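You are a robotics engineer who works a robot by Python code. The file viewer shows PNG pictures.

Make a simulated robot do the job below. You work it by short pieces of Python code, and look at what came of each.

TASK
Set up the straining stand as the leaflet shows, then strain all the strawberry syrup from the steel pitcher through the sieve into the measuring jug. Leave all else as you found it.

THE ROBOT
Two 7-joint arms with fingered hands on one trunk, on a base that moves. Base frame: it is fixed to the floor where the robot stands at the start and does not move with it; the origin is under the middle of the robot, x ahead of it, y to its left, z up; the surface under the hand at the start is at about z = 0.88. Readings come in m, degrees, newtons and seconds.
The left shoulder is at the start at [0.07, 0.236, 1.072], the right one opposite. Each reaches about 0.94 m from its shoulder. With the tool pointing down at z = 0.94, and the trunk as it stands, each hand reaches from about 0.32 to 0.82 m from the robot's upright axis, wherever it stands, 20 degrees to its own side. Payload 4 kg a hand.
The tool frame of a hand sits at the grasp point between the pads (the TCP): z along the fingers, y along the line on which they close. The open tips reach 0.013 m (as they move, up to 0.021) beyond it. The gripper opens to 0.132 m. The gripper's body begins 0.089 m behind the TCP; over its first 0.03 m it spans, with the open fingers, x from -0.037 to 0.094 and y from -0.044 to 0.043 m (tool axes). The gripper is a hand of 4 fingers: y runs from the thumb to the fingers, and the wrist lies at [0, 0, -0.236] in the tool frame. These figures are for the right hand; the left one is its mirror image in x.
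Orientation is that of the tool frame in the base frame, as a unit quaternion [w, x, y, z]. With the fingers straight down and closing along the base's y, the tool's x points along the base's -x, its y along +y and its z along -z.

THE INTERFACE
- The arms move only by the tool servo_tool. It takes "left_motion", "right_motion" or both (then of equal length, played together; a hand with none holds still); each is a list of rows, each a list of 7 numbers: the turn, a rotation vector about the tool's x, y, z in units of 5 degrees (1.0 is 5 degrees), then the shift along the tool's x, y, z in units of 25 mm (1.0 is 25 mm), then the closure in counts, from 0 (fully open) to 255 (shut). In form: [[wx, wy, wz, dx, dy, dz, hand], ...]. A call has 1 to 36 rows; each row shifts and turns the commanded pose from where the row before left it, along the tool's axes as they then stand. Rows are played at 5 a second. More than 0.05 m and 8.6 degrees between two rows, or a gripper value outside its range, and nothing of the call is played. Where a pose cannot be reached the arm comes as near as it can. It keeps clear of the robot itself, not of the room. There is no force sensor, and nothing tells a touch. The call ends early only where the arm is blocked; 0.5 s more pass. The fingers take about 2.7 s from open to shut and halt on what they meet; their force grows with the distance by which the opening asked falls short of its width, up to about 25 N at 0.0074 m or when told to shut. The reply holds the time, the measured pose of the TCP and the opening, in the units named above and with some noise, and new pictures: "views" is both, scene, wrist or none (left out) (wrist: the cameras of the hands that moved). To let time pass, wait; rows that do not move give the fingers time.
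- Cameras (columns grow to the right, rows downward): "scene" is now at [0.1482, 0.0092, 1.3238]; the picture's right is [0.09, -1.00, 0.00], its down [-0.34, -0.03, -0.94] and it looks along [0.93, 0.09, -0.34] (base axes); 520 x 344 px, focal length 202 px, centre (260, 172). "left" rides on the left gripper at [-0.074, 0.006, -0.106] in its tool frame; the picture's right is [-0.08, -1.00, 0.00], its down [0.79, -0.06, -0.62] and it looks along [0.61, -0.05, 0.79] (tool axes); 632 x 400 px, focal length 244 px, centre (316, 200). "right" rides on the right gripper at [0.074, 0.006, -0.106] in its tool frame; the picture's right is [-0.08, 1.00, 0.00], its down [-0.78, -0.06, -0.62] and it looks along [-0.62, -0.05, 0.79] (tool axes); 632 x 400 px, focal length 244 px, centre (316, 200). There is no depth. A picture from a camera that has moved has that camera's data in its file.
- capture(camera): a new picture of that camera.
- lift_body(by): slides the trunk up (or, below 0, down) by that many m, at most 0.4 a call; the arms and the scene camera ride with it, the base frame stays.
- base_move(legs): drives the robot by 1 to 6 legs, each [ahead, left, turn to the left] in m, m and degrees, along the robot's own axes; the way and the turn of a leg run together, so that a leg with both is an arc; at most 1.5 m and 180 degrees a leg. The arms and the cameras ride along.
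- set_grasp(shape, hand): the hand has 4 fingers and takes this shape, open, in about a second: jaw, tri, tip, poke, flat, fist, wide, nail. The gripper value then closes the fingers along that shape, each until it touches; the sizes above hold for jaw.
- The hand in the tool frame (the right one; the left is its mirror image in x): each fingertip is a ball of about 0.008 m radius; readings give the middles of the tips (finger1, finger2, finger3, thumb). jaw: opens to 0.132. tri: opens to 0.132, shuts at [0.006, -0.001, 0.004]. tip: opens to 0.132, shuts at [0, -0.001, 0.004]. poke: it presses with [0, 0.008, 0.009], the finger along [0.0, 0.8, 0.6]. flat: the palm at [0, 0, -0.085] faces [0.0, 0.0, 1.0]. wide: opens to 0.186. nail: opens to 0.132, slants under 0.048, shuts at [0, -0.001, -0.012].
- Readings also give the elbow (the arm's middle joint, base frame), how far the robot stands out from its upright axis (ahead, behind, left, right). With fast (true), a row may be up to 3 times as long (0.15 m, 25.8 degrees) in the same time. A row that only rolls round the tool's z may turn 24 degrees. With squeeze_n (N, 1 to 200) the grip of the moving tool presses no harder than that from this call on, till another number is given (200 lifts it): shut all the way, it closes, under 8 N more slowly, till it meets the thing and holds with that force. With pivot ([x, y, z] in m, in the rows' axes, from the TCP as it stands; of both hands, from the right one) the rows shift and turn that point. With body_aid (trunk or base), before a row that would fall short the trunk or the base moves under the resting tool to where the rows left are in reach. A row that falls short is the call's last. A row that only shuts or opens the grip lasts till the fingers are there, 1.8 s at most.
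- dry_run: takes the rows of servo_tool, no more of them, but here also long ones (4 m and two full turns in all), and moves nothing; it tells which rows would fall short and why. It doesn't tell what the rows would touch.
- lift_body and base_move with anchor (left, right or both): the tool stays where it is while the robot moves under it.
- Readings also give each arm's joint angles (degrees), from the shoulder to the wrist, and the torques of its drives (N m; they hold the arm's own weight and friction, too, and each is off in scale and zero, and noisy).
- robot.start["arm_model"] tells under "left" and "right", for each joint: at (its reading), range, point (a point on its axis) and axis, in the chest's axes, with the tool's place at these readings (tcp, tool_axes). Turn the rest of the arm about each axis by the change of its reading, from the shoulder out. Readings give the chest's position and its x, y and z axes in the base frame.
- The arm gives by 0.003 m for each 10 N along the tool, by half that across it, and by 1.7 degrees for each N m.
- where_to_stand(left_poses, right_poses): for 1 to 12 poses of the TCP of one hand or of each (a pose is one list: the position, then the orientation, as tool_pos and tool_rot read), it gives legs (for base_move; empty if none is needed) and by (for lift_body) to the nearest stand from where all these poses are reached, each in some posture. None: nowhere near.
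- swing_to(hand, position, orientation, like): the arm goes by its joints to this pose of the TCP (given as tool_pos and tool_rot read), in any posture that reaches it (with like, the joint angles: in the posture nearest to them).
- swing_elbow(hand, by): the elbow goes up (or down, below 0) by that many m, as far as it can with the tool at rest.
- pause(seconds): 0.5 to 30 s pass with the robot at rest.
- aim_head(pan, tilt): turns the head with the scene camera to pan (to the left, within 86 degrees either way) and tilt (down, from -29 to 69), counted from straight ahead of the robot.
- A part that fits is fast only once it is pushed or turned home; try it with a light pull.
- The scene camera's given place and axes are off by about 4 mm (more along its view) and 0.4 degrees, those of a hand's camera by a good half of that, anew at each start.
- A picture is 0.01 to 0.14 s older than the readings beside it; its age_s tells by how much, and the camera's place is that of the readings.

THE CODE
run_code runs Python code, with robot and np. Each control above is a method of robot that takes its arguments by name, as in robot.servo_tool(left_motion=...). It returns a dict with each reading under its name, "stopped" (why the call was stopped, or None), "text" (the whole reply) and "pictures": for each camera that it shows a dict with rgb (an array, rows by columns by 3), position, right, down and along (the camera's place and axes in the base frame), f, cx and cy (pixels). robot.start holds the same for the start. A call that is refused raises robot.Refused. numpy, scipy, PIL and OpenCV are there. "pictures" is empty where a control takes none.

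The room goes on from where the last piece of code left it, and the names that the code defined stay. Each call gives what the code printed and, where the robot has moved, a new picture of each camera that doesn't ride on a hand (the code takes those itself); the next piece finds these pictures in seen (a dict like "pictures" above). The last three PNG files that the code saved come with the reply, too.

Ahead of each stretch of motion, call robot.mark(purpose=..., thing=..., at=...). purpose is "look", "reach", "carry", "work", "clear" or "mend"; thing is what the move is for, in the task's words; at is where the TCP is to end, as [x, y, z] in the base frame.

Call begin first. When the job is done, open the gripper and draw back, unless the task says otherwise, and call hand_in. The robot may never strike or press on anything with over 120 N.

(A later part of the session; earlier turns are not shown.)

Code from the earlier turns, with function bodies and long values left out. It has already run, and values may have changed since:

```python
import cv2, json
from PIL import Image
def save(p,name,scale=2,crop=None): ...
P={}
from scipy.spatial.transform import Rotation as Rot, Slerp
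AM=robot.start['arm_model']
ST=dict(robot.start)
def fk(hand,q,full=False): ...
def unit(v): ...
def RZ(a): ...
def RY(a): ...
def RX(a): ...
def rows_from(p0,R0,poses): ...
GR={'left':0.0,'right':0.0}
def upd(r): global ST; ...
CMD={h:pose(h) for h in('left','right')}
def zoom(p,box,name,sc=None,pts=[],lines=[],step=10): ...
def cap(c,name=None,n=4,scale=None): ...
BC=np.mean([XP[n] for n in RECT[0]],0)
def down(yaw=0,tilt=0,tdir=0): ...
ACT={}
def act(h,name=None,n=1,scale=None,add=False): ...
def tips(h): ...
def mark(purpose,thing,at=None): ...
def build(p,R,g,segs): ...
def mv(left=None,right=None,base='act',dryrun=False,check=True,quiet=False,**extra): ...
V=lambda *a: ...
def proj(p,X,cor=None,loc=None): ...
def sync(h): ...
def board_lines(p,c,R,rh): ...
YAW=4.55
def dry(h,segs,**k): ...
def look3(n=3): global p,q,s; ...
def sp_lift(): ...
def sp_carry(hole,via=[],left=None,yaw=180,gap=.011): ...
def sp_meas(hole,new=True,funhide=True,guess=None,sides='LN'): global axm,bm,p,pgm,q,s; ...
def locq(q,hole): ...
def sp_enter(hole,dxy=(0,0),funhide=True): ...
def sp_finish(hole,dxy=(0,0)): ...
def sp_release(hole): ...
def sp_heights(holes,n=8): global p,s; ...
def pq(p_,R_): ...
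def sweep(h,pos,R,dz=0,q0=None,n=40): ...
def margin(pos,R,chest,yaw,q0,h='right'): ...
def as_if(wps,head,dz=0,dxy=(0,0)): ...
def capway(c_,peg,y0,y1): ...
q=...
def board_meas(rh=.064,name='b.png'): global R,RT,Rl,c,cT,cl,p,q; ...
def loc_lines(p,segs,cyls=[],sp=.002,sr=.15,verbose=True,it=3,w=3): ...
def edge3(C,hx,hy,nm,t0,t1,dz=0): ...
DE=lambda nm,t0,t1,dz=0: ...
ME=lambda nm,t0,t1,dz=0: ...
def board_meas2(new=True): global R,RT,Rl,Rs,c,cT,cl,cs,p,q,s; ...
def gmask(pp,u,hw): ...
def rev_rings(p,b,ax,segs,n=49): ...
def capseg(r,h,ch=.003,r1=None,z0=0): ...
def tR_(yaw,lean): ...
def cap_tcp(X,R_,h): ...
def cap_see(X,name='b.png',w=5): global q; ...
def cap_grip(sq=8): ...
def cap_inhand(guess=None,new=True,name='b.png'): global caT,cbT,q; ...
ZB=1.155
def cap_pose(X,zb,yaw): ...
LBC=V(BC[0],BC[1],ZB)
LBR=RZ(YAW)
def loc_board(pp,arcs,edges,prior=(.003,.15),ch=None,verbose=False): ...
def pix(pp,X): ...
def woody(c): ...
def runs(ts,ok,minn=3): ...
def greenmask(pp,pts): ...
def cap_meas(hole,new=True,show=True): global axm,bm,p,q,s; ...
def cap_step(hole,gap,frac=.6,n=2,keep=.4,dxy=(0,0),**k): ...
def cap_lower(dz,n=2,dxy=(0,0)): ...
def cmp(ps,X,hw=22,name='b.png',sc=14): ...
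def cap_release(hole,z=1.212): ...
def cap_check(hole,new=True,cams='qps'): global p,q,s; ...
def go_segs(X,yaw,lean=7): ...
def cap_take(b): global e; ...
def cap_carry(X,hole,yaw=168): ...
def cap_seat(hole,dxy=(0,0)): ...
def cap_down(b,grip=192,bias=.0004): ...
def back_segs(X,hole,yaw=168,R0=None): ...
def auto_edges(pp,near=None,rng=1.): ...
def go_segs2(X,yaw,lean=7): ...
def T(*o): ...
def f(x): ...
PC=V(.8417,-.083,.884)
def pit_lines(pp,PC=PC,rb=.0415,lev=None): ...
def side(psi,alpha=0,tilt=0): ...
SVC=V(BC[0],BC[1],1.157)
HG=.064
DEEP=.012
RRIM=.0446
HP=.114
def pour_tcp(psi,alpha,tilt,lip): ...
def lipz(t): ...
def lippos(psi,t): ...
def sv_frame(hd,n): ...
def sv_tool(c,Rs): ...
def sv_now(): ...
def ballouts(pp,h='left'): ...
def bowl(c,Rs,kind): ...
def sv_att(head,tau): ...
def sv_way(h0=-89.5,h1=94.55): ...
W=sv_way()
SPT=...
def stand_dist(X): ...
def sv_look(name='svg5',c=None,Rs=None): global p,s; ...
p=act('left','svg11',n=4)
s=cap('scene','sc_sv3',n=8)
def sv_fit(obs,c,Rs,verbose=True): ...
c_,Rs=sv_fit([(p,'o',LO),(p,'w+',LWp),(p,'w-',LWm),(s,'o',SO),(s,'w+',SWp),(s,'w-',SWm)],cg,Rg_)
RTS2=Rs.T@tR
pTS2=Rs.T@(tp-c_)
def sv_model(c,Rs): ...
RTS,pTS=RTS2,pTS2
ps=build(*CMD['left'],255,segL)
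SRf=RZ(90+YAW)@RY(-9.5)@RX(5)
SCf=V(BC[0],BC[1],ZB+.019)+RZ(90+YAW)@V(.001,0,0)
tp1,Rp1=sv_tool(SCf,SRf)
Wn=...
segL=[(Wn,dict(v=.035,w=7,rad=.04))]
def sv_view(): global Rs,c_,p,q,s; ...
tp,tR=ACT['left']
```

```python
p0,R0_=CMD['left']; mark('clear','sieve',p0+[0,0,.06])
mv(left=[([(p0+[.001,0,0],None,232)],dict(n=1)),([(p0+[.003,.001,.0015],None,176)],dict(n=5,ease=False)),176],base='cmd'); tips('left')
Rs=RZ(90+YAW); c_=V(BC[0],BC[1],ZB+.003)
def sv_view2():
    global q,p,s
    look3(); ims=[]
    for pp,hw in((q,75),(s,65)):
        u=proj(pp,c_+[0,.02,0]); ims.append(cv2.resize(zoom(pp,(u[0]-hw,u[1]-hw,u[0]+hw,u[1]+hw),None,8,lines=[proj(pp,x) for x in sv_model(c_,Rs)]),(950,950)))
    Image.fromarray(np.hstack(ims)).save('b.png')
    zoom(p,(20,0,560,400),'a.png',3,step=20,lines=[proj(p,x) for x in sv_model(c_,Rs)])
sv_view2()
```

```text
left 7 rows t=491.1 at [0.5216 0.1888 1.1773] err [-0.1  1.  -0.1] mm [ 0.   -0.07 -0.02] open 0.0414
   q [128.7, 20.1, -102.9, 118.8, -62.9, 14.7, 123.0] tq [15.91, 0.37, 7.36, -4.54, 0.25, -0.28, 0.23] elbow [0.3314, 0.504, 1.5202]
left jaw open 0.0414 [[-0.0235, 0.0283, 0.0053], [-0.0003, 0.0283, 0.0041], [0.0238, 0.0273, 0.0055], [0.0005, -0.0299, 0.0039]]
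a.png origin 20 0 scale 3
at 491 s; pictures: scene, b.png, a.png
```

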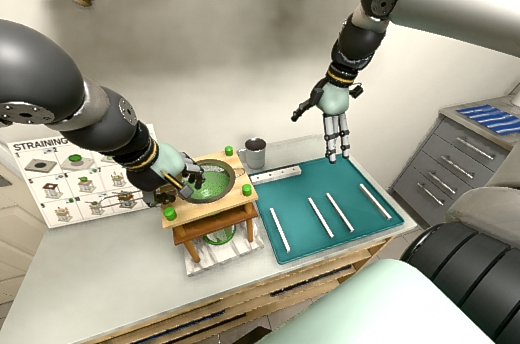

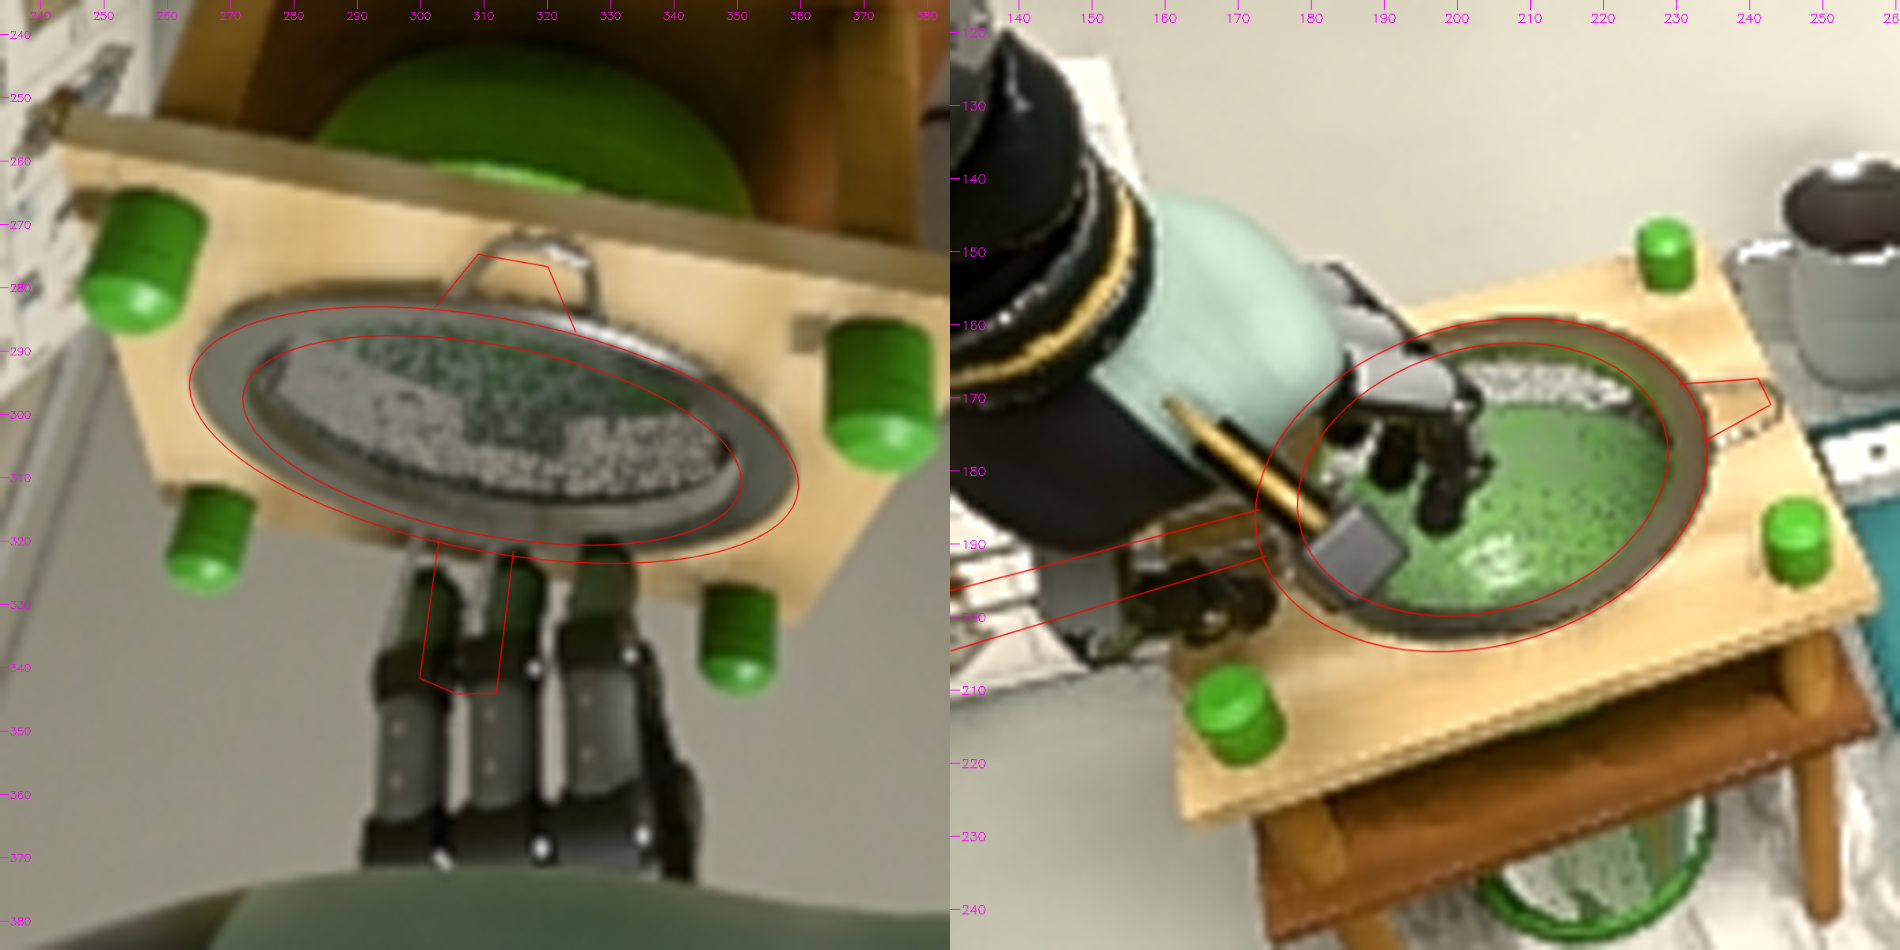

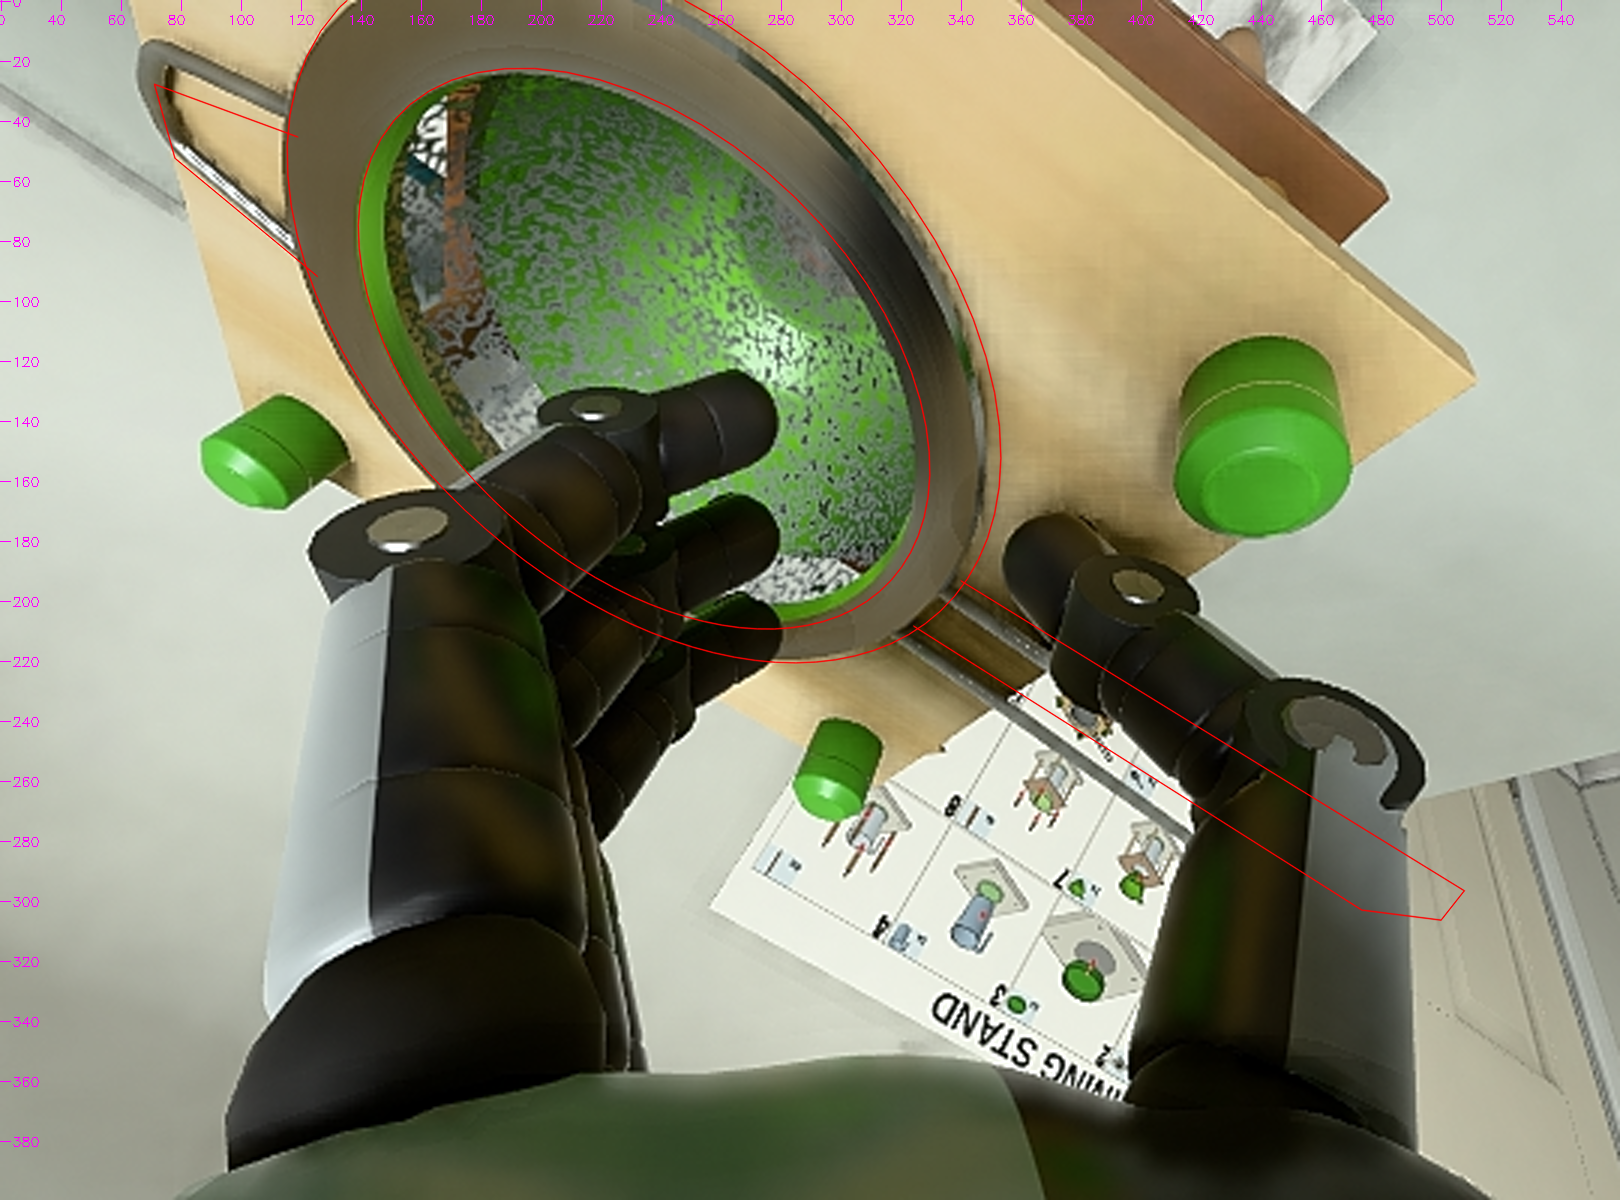

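```python
p0,R0_=CMD['left']
Ro=down(122,24,-62); to=V(.455,.345,1.255)
o=to+Ro@V(-.074,.006,-.106); M=Ro@np.array([[-.08,-1,0],[.79,-.06,-.62],[.61,-.05,.79]]).T
for X in (SVC,SVC+[0,0,.09],SVC+[.07,0,.12],V(BC[0],BC[1],.93)):
    y=M.T@(X-o); print((y[:2]/y[2]*244+[316,200]).round())
segL=[([(p0+[0,0,.045]-R0_[:,2]*.005,R0_,165),(V(.495,.26,1.255),Slerp([0,1],Rot.from_matrix([R0_,Ro]))(.4).as_matrix(),80),(to,Ro,0)],dict(v=.035,w=8,rad=.03))]
mark('clear','sieve',to)
mv(left=segL,base='cmd',squeeze_n=200)
look3(); save(p,'l.png',2); save(q,'r.png',2); save(s,'s.png',3); P['done_l'],P['done_r'],P['done_s']=p,q,s
```

```text
[291. 207.]
[283. 267.]
[323. 297.]
[303. 104.]
left 14 rows t=494.4 at [0.4559 0.3483 1.2544] err [ 0.9  3.3 -0.6] mm [ 0.18 -0.05 -0.01] open 0.0939
   q [143.5, 55.5, -110.1, 126.1, -64.5, 37.6, 13.7] tq [11.64, -7.82, 7.18, -4.49, 0.86, -0.17, 0.3] elbow [0.1709, 0.6579, 1.4895]
at 495 s; pictures: scene, l.png, r.png, s.png
```

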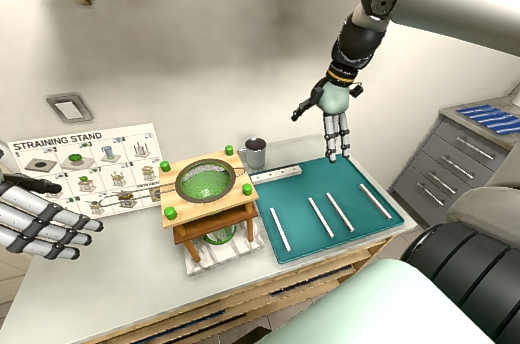

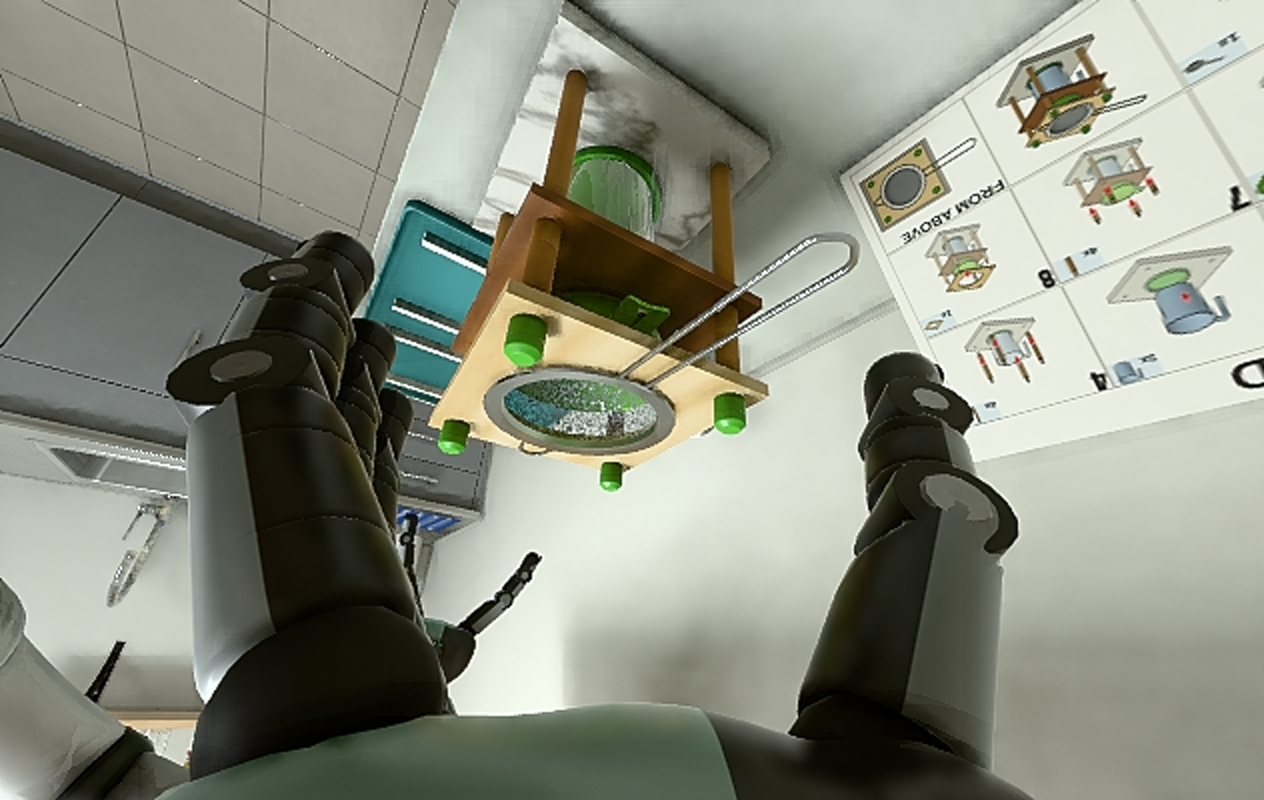

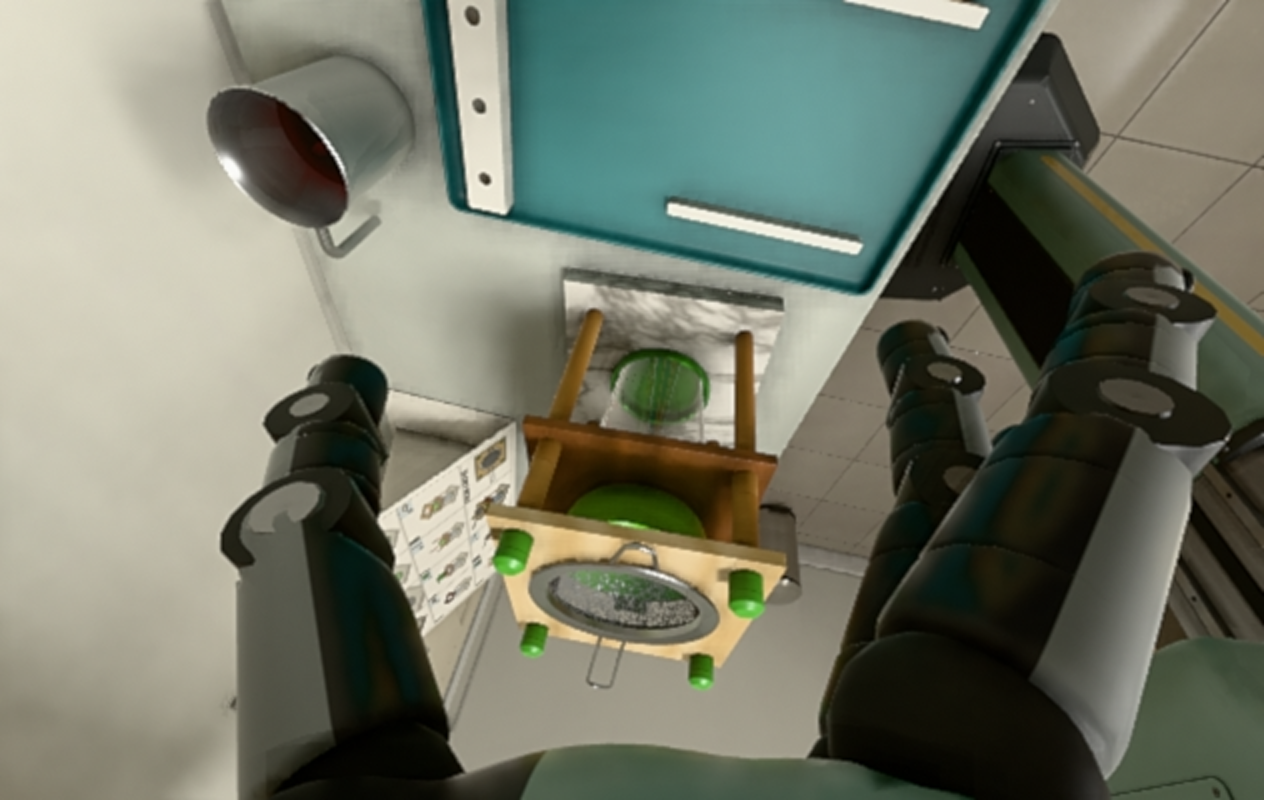

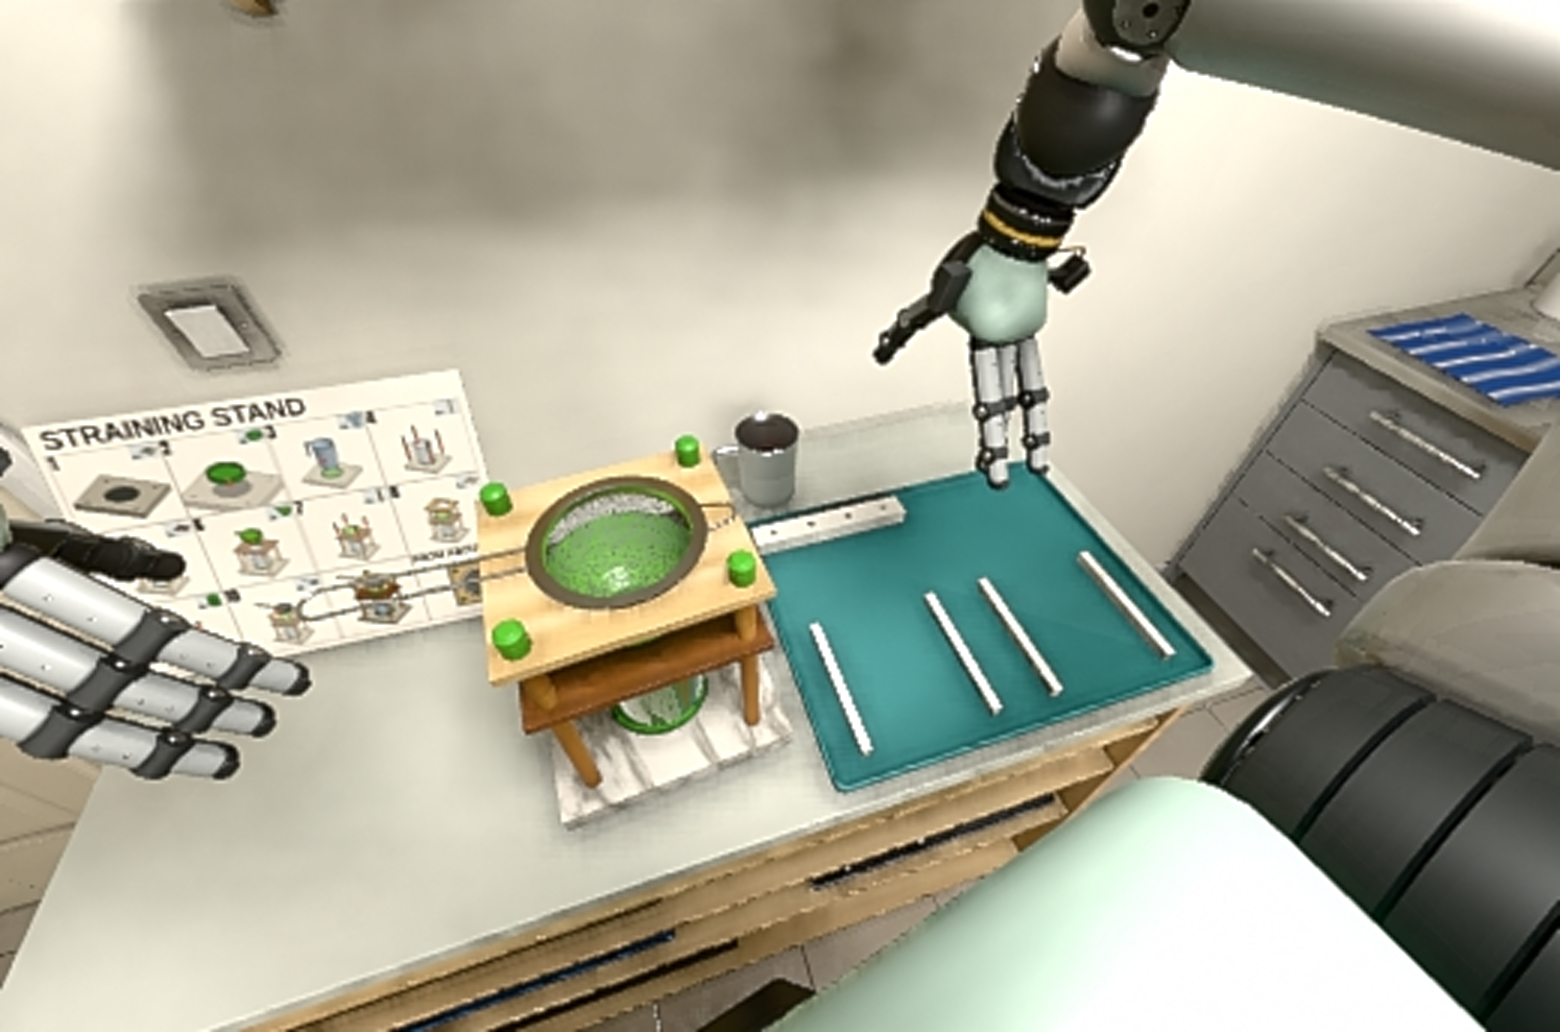

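```python
print(PC,SVC,HG,DEEP,RRIM,HP)
look3()
print(ST.keys())
```

```text
[ 0.8417 -0.083   0.884 ] [0.5506 0.1362 1.157 ] 0.064 0.012 0.0446 0.114
dict_keys(['stopped', 'text', 'time', 'left_tool_pos', 'left_tool_rot', 'left_opening', 'left_shape', 'left_fingertips', 'left_joint angles', 'left_joint torques', 'left_elbow', 'right_tool_pos', 'right_tool_rot', 'right_opening', 'right_shape', 'right_fingertips', 'right_joint angles', 'right_joint torques', 'right_elbow', 'trunk travel left (down, up)', 'robot x, y, heading', 'stands out', 'chest position', 'chest axes', 'head pan, tilt', 'pictures', 'arm_model', "left joints allow a turn about the tool's z of", 'taken', 'cut short', "right joints allow a turn about the tool's z of", 'right hand out of reach, approached as far as the arm can'])
at 495 s; pictures: none, as the robot has not moved
```

```python
s2=cap('scene','sc',n=6)
save(s2,'s.png',2.5); save(q,'r.png',2); save(p,'l.png',2)
print(ST['text'][:50]); print(ST['chest position'],ST['robot x, y, heading'],ST['trunk travel left (down, up)'], ST['right_joint angles'], ST['left_joint angles'],ST['left_elbow'])
print(np.array(AM['right']['range']))
```

```text
taken
[0.0639, 0.1199, 1.3151] [0.0602, 0.1208, 10.6] [-0.796, 0.144] [159.6, 64.7, -138.3, 115.1, -83.1, 29.1, -48.9] [143.5, 55.5, -110.1, 126.1, -64.5, 37.6, 13.7] [0.1709, 0.6579, 1.4895]
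[[ -66.  170.]
 [ -23.  147.]
 [-147.  147.]
 [   2.  144.]
 [ -84.   84.]
 [-115.  115.]
 [-172.  172.]]
at 495 s; pictures: s.png, r.png, l.png
```

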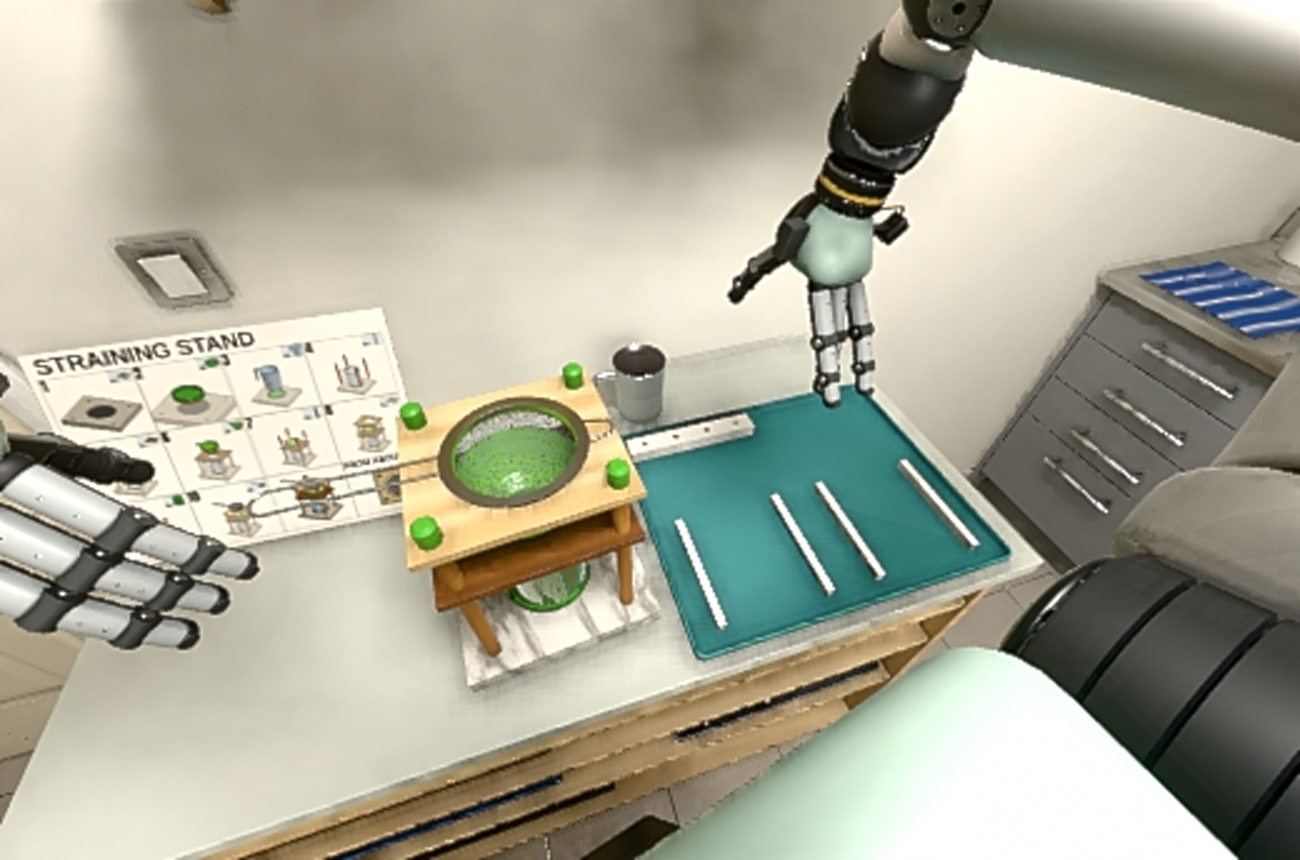

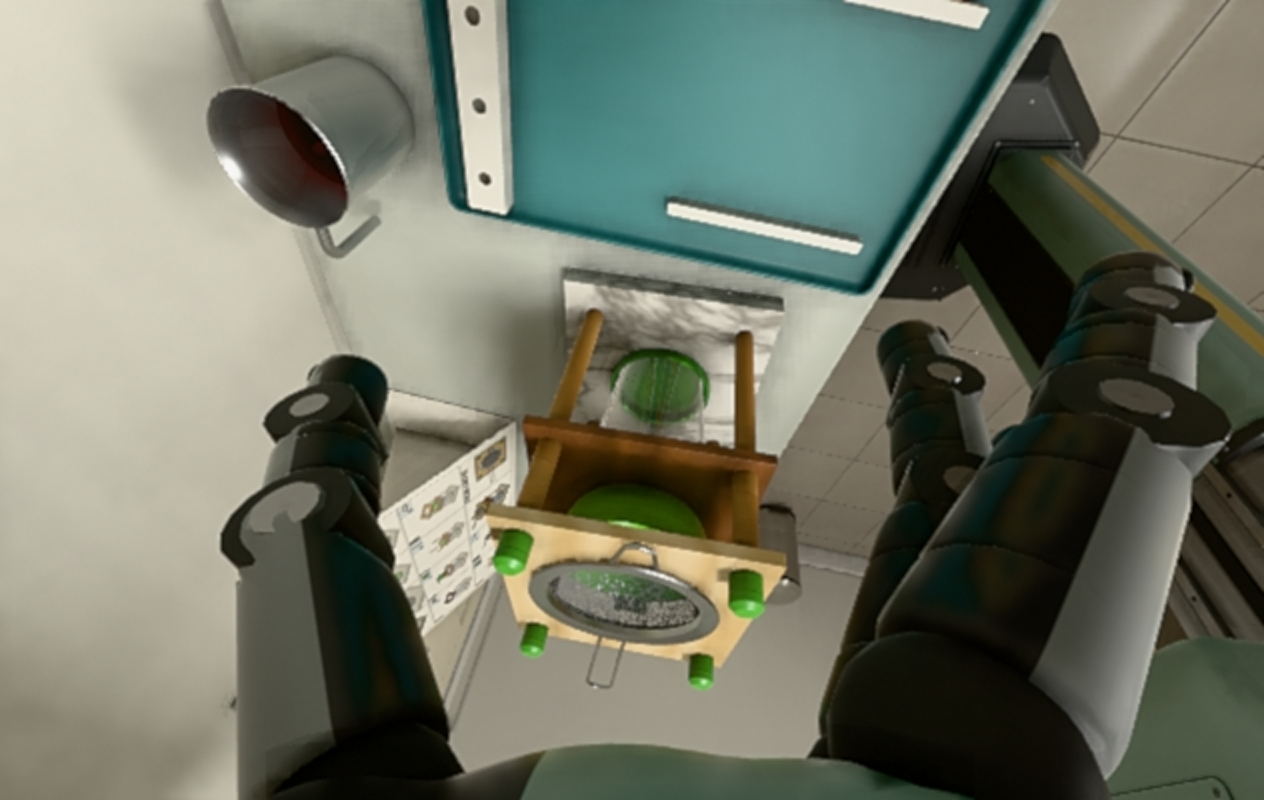

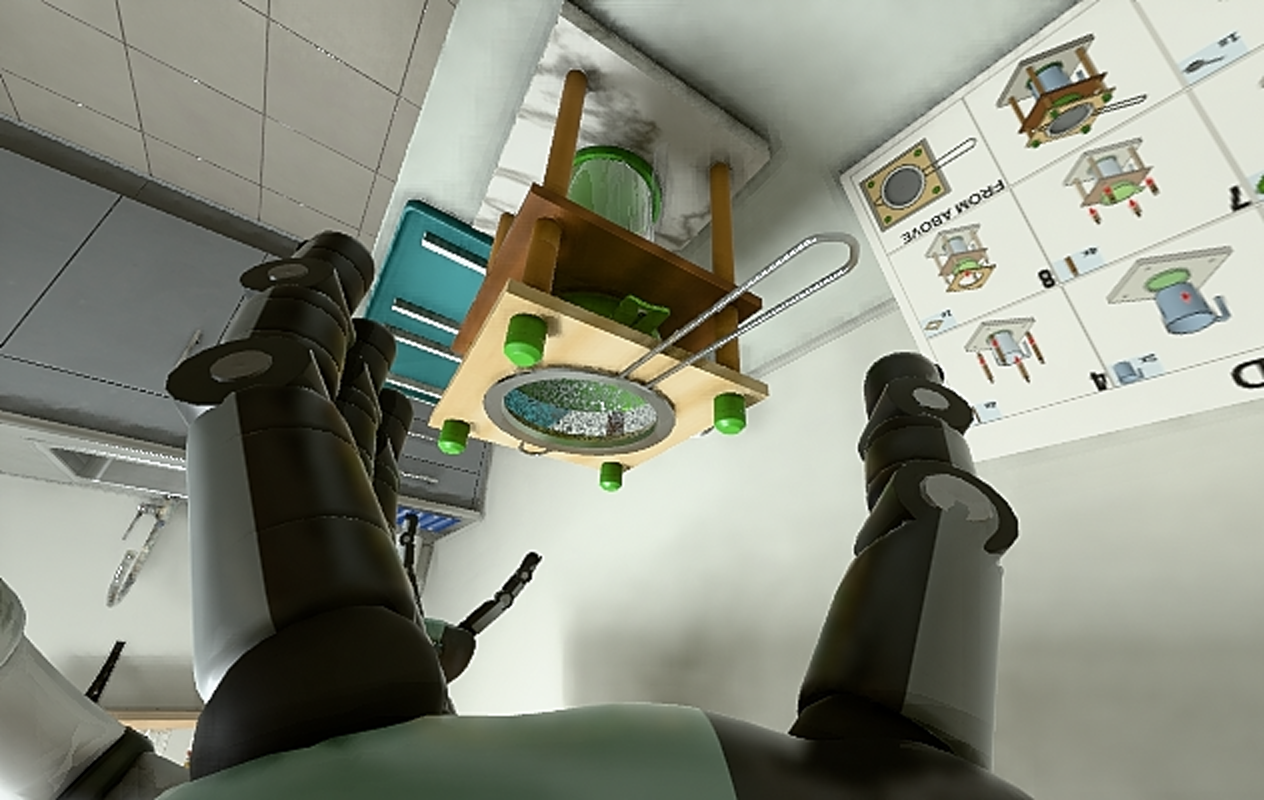

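```python
CHEST=np.array(ST['chest position']); HB=ST['robot x, y, heading'][2]
PSI=51;AL=14
a=V(np.cos(np.radians(PSI)),np.sin(np.radians(PSI)),0)
G=PC+a*DEEP+V(0,0,HG); RG=side(PSI,AL,0)
print(G)
q0=np.array(ST['right_joint angles'])
for name,pos,R_ in [('pre2',G-a*.20+V(0,0,.17),side(PSI,25,0)),('pre1',G-a*.15+V(0,0,.07),side(PSI,18,0)),('pre',G-RG[:,2]*.10,RG),('G',G,RG),('lift',G+V(0,0,.1),RG)]:
    m,qq=margin(pos,R_,CHEST,HB,[30,50,-35,70,-20,20,135]); print(name,pos,round(m,1),qq.round(0))
```

```text
[ 0.8493 -0.0737  0.948 ]
pre2 [ 0.7234 -0.2291  1.118 ] 8.9 [ 47.  94. -61.  95. -16.  34. 163.]
pre1 [ 0.7549 -0.1902  1.018 ] 23.3 [ 11.  74. -26.  85. -17.  33. 149.]
pre [ 0.7882 -0.1491  0.9722] 33.2 [ 20.  61. -31.  74. -22.  33. 139.]
G [ 0.8493 -0.0737  0.948 ] 39.3 [ 35.  48. -40.  61. -26.  29. 133.]
lift [ 0.8493 -0.0737  1.048 ] 31.1 [ 36.  55. -35.  75. -30.  22. 141.]
at 495 s; pictures: none, as the robot has not moved
```

```python
def armpts(qq,h='right'):
    pos,Rt,pts,axs=fk(h,qq,True); Rc=RZ(HB)
    return CHEST+Rc@pos,Rc@Rt,(Rc@pts.T).T+CHEST
print(armpts(q0)[2].round(3),ST['right_elbow'])
for name,pos,R_ in [('A',G-a*.17+V(0,0,.13),side(PSI,25,0)),('B',G-a*.17+V(0,0,.13),side(PSI,25,20))]:
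    m,q1=margin(pos,R_,CHEST,HB,[25,75,-35,85,-20,30,145]); print(name,pos,m,q1.round(0))
    for t in np.linspace(0,1,11):
        pp,Rt,pts=armpts(q0+(q1-q0)*t); print(round(t,1),'tcp',pp.round(3),'z',Rt[:,2].round(2),'elbow',pts[3].round(3),'wrist',pts[5].round(3))
pp,Rt,pts=armpts(margin(G,RG,CHEST,HB,[30,50,-35,70,-20,20,135])[1]); print(pts.round(3))
```

```text
[[ 0.159 -0.028  1.316]
 [ 0.173 -0.1    1.315]
 [ 0.205 -0.189  1.357]
 [ 0.307 -0.385  1.464]
 [ 0.504 -0.188  1.51 ]
 [ 0.544 -0.199  1.444]
 [ 0.552 -0.191  1.39 ]] [0.3075, -0.3804, 1.4631]
A [ 0.7423 -0.2058  1.078 ] 14.94058065627965 [ 11.  85. -24.  92. -21.  30. 157.]
0.0 tcp [ 0.577 -0.162  1.213] z [ 0.14  0.16 -0.98] elbow [ 0.307 -0.385  1.464] wrist [ 0.544 -0.199  1.444]
0.1 tcp [ 0.596 -0.113  1.189] z [ 0.11  0.31 -0.95] elbow [ 0.335 -0.384  1.436] wrist [ 0.571 -0.185  1.412]
0.2 tcp [ 0.611 -0.073  1.169] z [ 0.08  0.45 -0.89] elbow [ 0.353 -0.385  1.403] wrist [ 0.592 -0.179  1.379]
0.3 tcp [ 0.626 -0.045  1.153] z [ 0.07  0.58 -0.81] elbow [ 0.361 -0.388  1.37 ] wrist [ 0.609 -0.182  1.345]
0.4 tcp [ 0.643 -0.032  1.14 ] z [ 0.09  0.68 -0.72] elbow [ 0.36  -0.393  1.338] wrist [ 0.621 -0.193  1.311]
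0.5 tcp [ 0.662 -0.034  1.128] z [ 0.14  0.76 -0.64] elbow [ 0.351 -0.399  1.311] wrist [ 0.628 -0.213  1.278]
0.6 tcp [ 0.682 -0.051  1.115] z [ 0.22  0.8  -0.56] elbow [ 0.336 -0.407  1.291] wrist [ 0.631 -0.24   1.248]
0.7 tcp [ 0.701 -0.081  1.103] z [ 0.31  0.81 -0.5 ] elbow [ 0.319 -0.414  1.278] wrist [ 0.628 -0.272  1.221]
0.8 tcp [ 0.718 -0.12   1.091] z [ 0.4   0.79 -0.46] elbow [ 0.3   -0.421  1.272] wrist [ 0.623 -0.306  1.201]
0.9 tcp [ 0.731 -0.163  1.083] z [ 0.49  0.75 -0.44] elbow [ 0.284 -0.428  1.274] wrist [ 0.615 -0.341  1.186]
1.0 tcp [ 0.742 -0.206  1.078] z [ 0.57  0.7  -0.42] elbow [ 0.272 -0.432  1.281] wrist [ 0.607 -0.372  1.178]
B [ 0.7423 -0.2058  1.078 ] 25.36053176996046 [ 20.  92. -42. 100.  -3.  19. 147.]
0.0 tcp [ 0.577 -0.162  1.213] z [ 0.14  0.16 -0.98] elbow [ 0.307 -0.385  1.464] wrist [ 0.544 -0.199  1.444]
0.1 tcp [ 0.598 -0.113  1.183] z [ 0.12  0.31 -0.94] elbow [ 0.332 -0.387  1.434] wrist [ 0.569 -0.187  1.405]
0.2 tcp [ 0.615 -0.074  1.158] z [ 0.11  0.46 -0.88] elbow [ 0.346 -0.39   1.4  ] wrist [ 0.588 -0.182  1.366]
0.3 tcp [ 0.631 -0.048  1.139] z [ 0.13  0.58 -0.8 ] elbow [ 0.351 -0.395  1.367] wrist [ 0.601 -0.186  1.328]
0.4 tcp [ 0.649 -0.036  1.123] z [ 0.17  0.68 -0.71] elbow [ 0.346 -0.402  1.338] wrist [ 0.609 -0.197  1.292]
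0.5 tcp [ 0.668 -0.041  1.11 ] z [ 0.24  0.74 -0.63] elbow [ 0.334 -0.409  1.315] wrist [ 0.612 -0.216  1.259]
0.6 tcp [ 0.687 -0.06   1.098] z [ 0.33  0.76 -0.56] elbow [ 0.317 -0.417  1.3  ] wrist [ 0.61  -0.241  1.229]
0.7 tcp [ 0.705 -0.091  1.087] z [ 0.43  0.75 -0.5 ] elbow [ 0.299 -0.424  1.293] wrist [ 0.604 -0.269  1.205]
0.8 tcp [ 0.721 -0.129  1.08 ] z [ 0.53  0.72 -0.46] elbow [ 0.282 -0.43   1.293] wrist [ 0.596 -0.299  1.188]
0.9 tcp [ 0.733 -0.169  1.076] z [ 0.61  0.67 -0.43] elbow [ 0.269 -0.435  1.301] wrist [ 0.588 -0.327  1.177]
1.0 tcp [ 0.742 -0.206  1.078] z [ 0.68  0.61 -0.4 ] elbow [ 0.262 -0.437  1.314] wrist [ 0.581 -0.351  1.172]
[[ 0.159 -0.028  1.316]
 [ 0.173 -0.1    1.315]
 [ 0.227 -0.168  1.259]
 [ 0.378 -0.31   1.127]
 [ 0.647 -0.282  1.049]
 [ 0.705 -0.252  1.005]
 [ 0.738 -0.21   0.992]]
at 495 s; pictures: none, as the robot has not moved
```

```python
act('right');CMD['right']=ACT['right']
PRE=G-RG[:,2]*.11
def dd(segs):
    ps=build(*CMD['right'],0,segs); r=robot.dry_run(right_motion=rows_from(*CMD['right'],ps)); return len(ps),r['text'][:600]
for w1 in [(V(.64,-.24,1.17),side(51,45,0)),(V(.64,-.24,1.17),side(51,45,40)),(V(.66,-.22,1.12),side(51,60,0)),(V(.62,-.30,1.12),side(30,60,0))]:
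    print(dd([([w1,(G-a*.15+V(0,0,.07),side(PSI,18,0)),(G,RG)],dict(v=.045,w=8))]))
```

```text
(26, 'right hand would fall short: row 15, 22, 23, 24, 25, 26 (row 15: joint 7 at its end (1 is at the shoulder); short by 0.006 m and 7.0 degrees; another posture of the arm reaches the last pose; with body_aid the robot looks for a place from which the rows are in reach)\nright fingertips at the last pose, as now bent (base frame): [[0.924, -0.144, 0.974], [0.909, -0.117, 0.947], [0.917, -0.151, 0.929], [0.793, -0.024, 0.948]]')
(31, 'right hand would fall short: row 13, 14, 15, 18, 20, 27, 28, 29, 30, 31 (row 13: joint 1, 3, 5 at its end (1 is at the shoulder); short by 0.003 m and 4.0 degrees; another posture of the arm reaches the last pose; with body_aid the robot looks for a place from which the rows are in reach)\nright fingertips at the last pose, as now bent (base frame): [[0.924, -0.145, 0.974], [0.909, -0.117, 0.947], [0.917, -0.152, 0.929], [0.792, -0.024, 0.948]]')
(27, 'right hand would fall short: row 15, 16, 17, 18, 19, 20, 21, 22, 23 (row 15: joint 3, 7 at its end (1 is at the shoulder); short by 0.004 m and 4.0 degrees; another posture of the arm reaches the last pose; with body_aid the robot looks for a place from which the rows are in reach)\nright fingertips at the last pose, as now bent (base frame): [[0.924, -0.144, 0.974], [0.909, -0.116, 0.947], [0.916, -0.151, 0.929], [0.792, -0.024, 0.948]]')
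(25, 'right hand would fall short: row 7, 8, 9, 10, 11, 12, 13, 14 (row 7: joint 3, 5 at its end (1 is at the shoulder); short by 0.012 m and 8.0 degrees; another posture of the arm reaches the last pose; with body_aid the robot looks for a place from which the rows are in reach)\nright fingertips at the last pose, as now bent (base frame): [[0.924, -0.144, 0.974], [0.909, -0.117, 0.947], [0.917, -0.151, 0.929], [0.792, -0.024, 0.948]]')
at 495 s; pictures: scene
```

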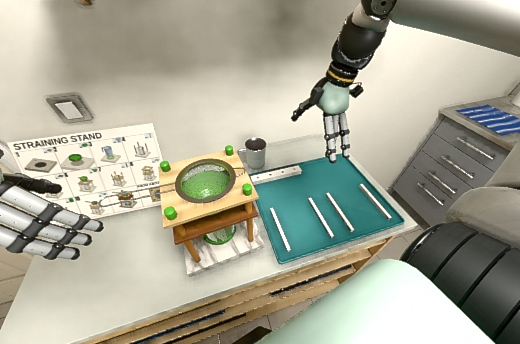

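```python
p0,R0=CMD['right']
PA=G-a*.15+V(0,0,.075); RA=side(PSI,20,0)
def longway(p0,R0,p1,R1,bulge,n=8):
    # swing (z axis) + twist the long way
    z0,z1=R0[:,2],R1[:,2]; ax=np.cross(z0,z1); ang=np.arcsin(np.linalg.norm(ax)) if z0@z1>0 else np.pi-np.arcsin(np.linalg.norm(ax)); ax=unit(ax)
    Rs=Rot.from_rotvec(ax*ang).as_matrix()@R0; tw=Rot.from_matrix(Rs.T@R1).as_rotvec()[2]
    tw=tw-2*np.pi*np.sign(tw)
    out=[]
    for t in np.linspace(0,1,n+1)[1:]:
        out.append((p0+(p1-p0)*t+np.array(bulge)*np.sin(np.pi*t),Rot.from_rotvec(ax*ang*t).as_matrix()@R0@Rot.from_rotvec([0,0,tw*t]).as_matrix()))
    return out,np.degrees(ang),np.degrees(tw)
for b in [(0,0,0),(-.02,-.04,0.0)]:
    W,an,tw=longway(p0,R0,PA,RA,b); print(an,tw)
    print(dd([(W+[(G,RG)],dict(v=.05,w=8.3,ease=False))]))
    qq=q0.copy()
    for w in W:
        m,qq=margin(w[0],w[1],CHEST,HB,qq); print(w[0].round(3),round(m),qq.round(0))
```

```text
58.00422087535466 232.28092495942002
(33, 'every row is in reach\nright fingertips at the last pose, as now bent (base frame): [[0.924, -0.144, 0.974], [0.909, -0.117, 0.947], [0.917, -0.152, 0.929], [0.792, -0.024, 0.948]]')
[ 0.603 -0.164  1.186] 5 [ 155.   72. -136.  114.  -79.   23.  -23.]
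[ 0.624 -0.167  1.163] 10 [ 150.   79. -133.  114.  -74.   18.    2.]
[ 0.646 -0.171  1.14 ] 15 [ 145.   85. -132.  112.  -67.   16.   26.]
[ 0.668 -0.175  1.116] 15 [ 139.   89. -132.  110.  -57.   15.   50.]
[ 0.69  -0.179  1.093] 15 [ 131.   91. -132.  106.  -44.   18.   75.]
[ 0.711 -0.183  1.07 ] 15 [ 120.   90. -132.  102.  -27.   22.  103.]
[ 0.733 -0.186  1.046] 15 [ 108.   86. -132.   95.   -8.   27.  134.]
[ 0.755 -0.19   1.023] 10 [ 54.  82. -83.  87.   2.  33. 162.]
58.00422087535466 232.28092495942002
(33, 'every row is in reach\nright fingertips at the last pose, as now bent (base frame): [[0.924, -0.144, 0.974], [0.909, -0.117, 0.947], [0.917, -0.151, 0.929], [0.792, -0.024, 0.948]]')
[ 0.595 -0.179  1.186] 2 [ 156.   75. -136.  114.  -82.   23.  -25.]
[ 0.61  -0.196  1.163] 4 [ 154.   84. -134.  113.  -80.   18.   -3.]
[ 0.628 -0.208  1.14 ] 14 [ 46.  93. -31. 112. -70.  18.  21.]
[ 0.648 -0.215  1.116] 20 [ 131.   95. -120.  108.  -64.   17.   43.]
[ 0.671 -0.216  1.093] 20 [ 130.   97. -127.  105.  -51.   20.   69.]
[ 0.697 -0.211  1.07 ] 15 [ 123.   94. -132.  101.  -33.   24.   98.]
[ 0.725 -0.202  1.046] 15 [ 109.   88. -132.   95.  -10.   29.  132.]
[ 0.755 -0.19   1.023] 10 [ 54.  82. -82.  87.   2.  33. 162.]
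at 495 s; pictures: scene
```

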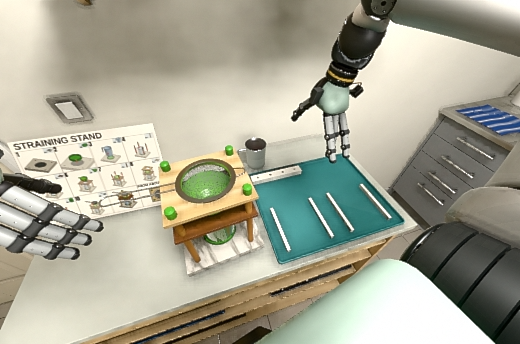

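```python
mark('reach','steel pitcher',G)
upd(robot.set_grasp(shape='jaw',hand='right')); GR['right']=0.
act('right');CMD['right']=ACT['right'];sync('right')
p0,R0=CMD['right']
W,an,tw=longway(p0,R0,PA,RA,(-.01,-.02,0.0))
mv(right=[(W,dict(v=.05,w=8.2))],base='cmd')
look3(); P['pa_r']=q;P['pa_s']=s
zoom(q,(0,0,632,400),'r.png',2,lines=pit_lines(q,PC)); save(s,'s.png',2)
```

```text
right 31 rows t=502.7 at [ 0.753  -0.1912  1.0209] err [-1.9 -1.  -2.1] mm [ 0.18  0.31 -0.06] open 0.1309
   q [90.4, 81.8, -124.8, 87.9, 11.6, 31.9, 168.8] tq [15.15, -0.35, 11.35, -0.96, 1.7, 0.19, 0.0] elbow [0.3123, -0.4192, 1.2956]
r.png origin 0 0 scale 2
at 503 s; pictures: scene, r.png, s.png
```

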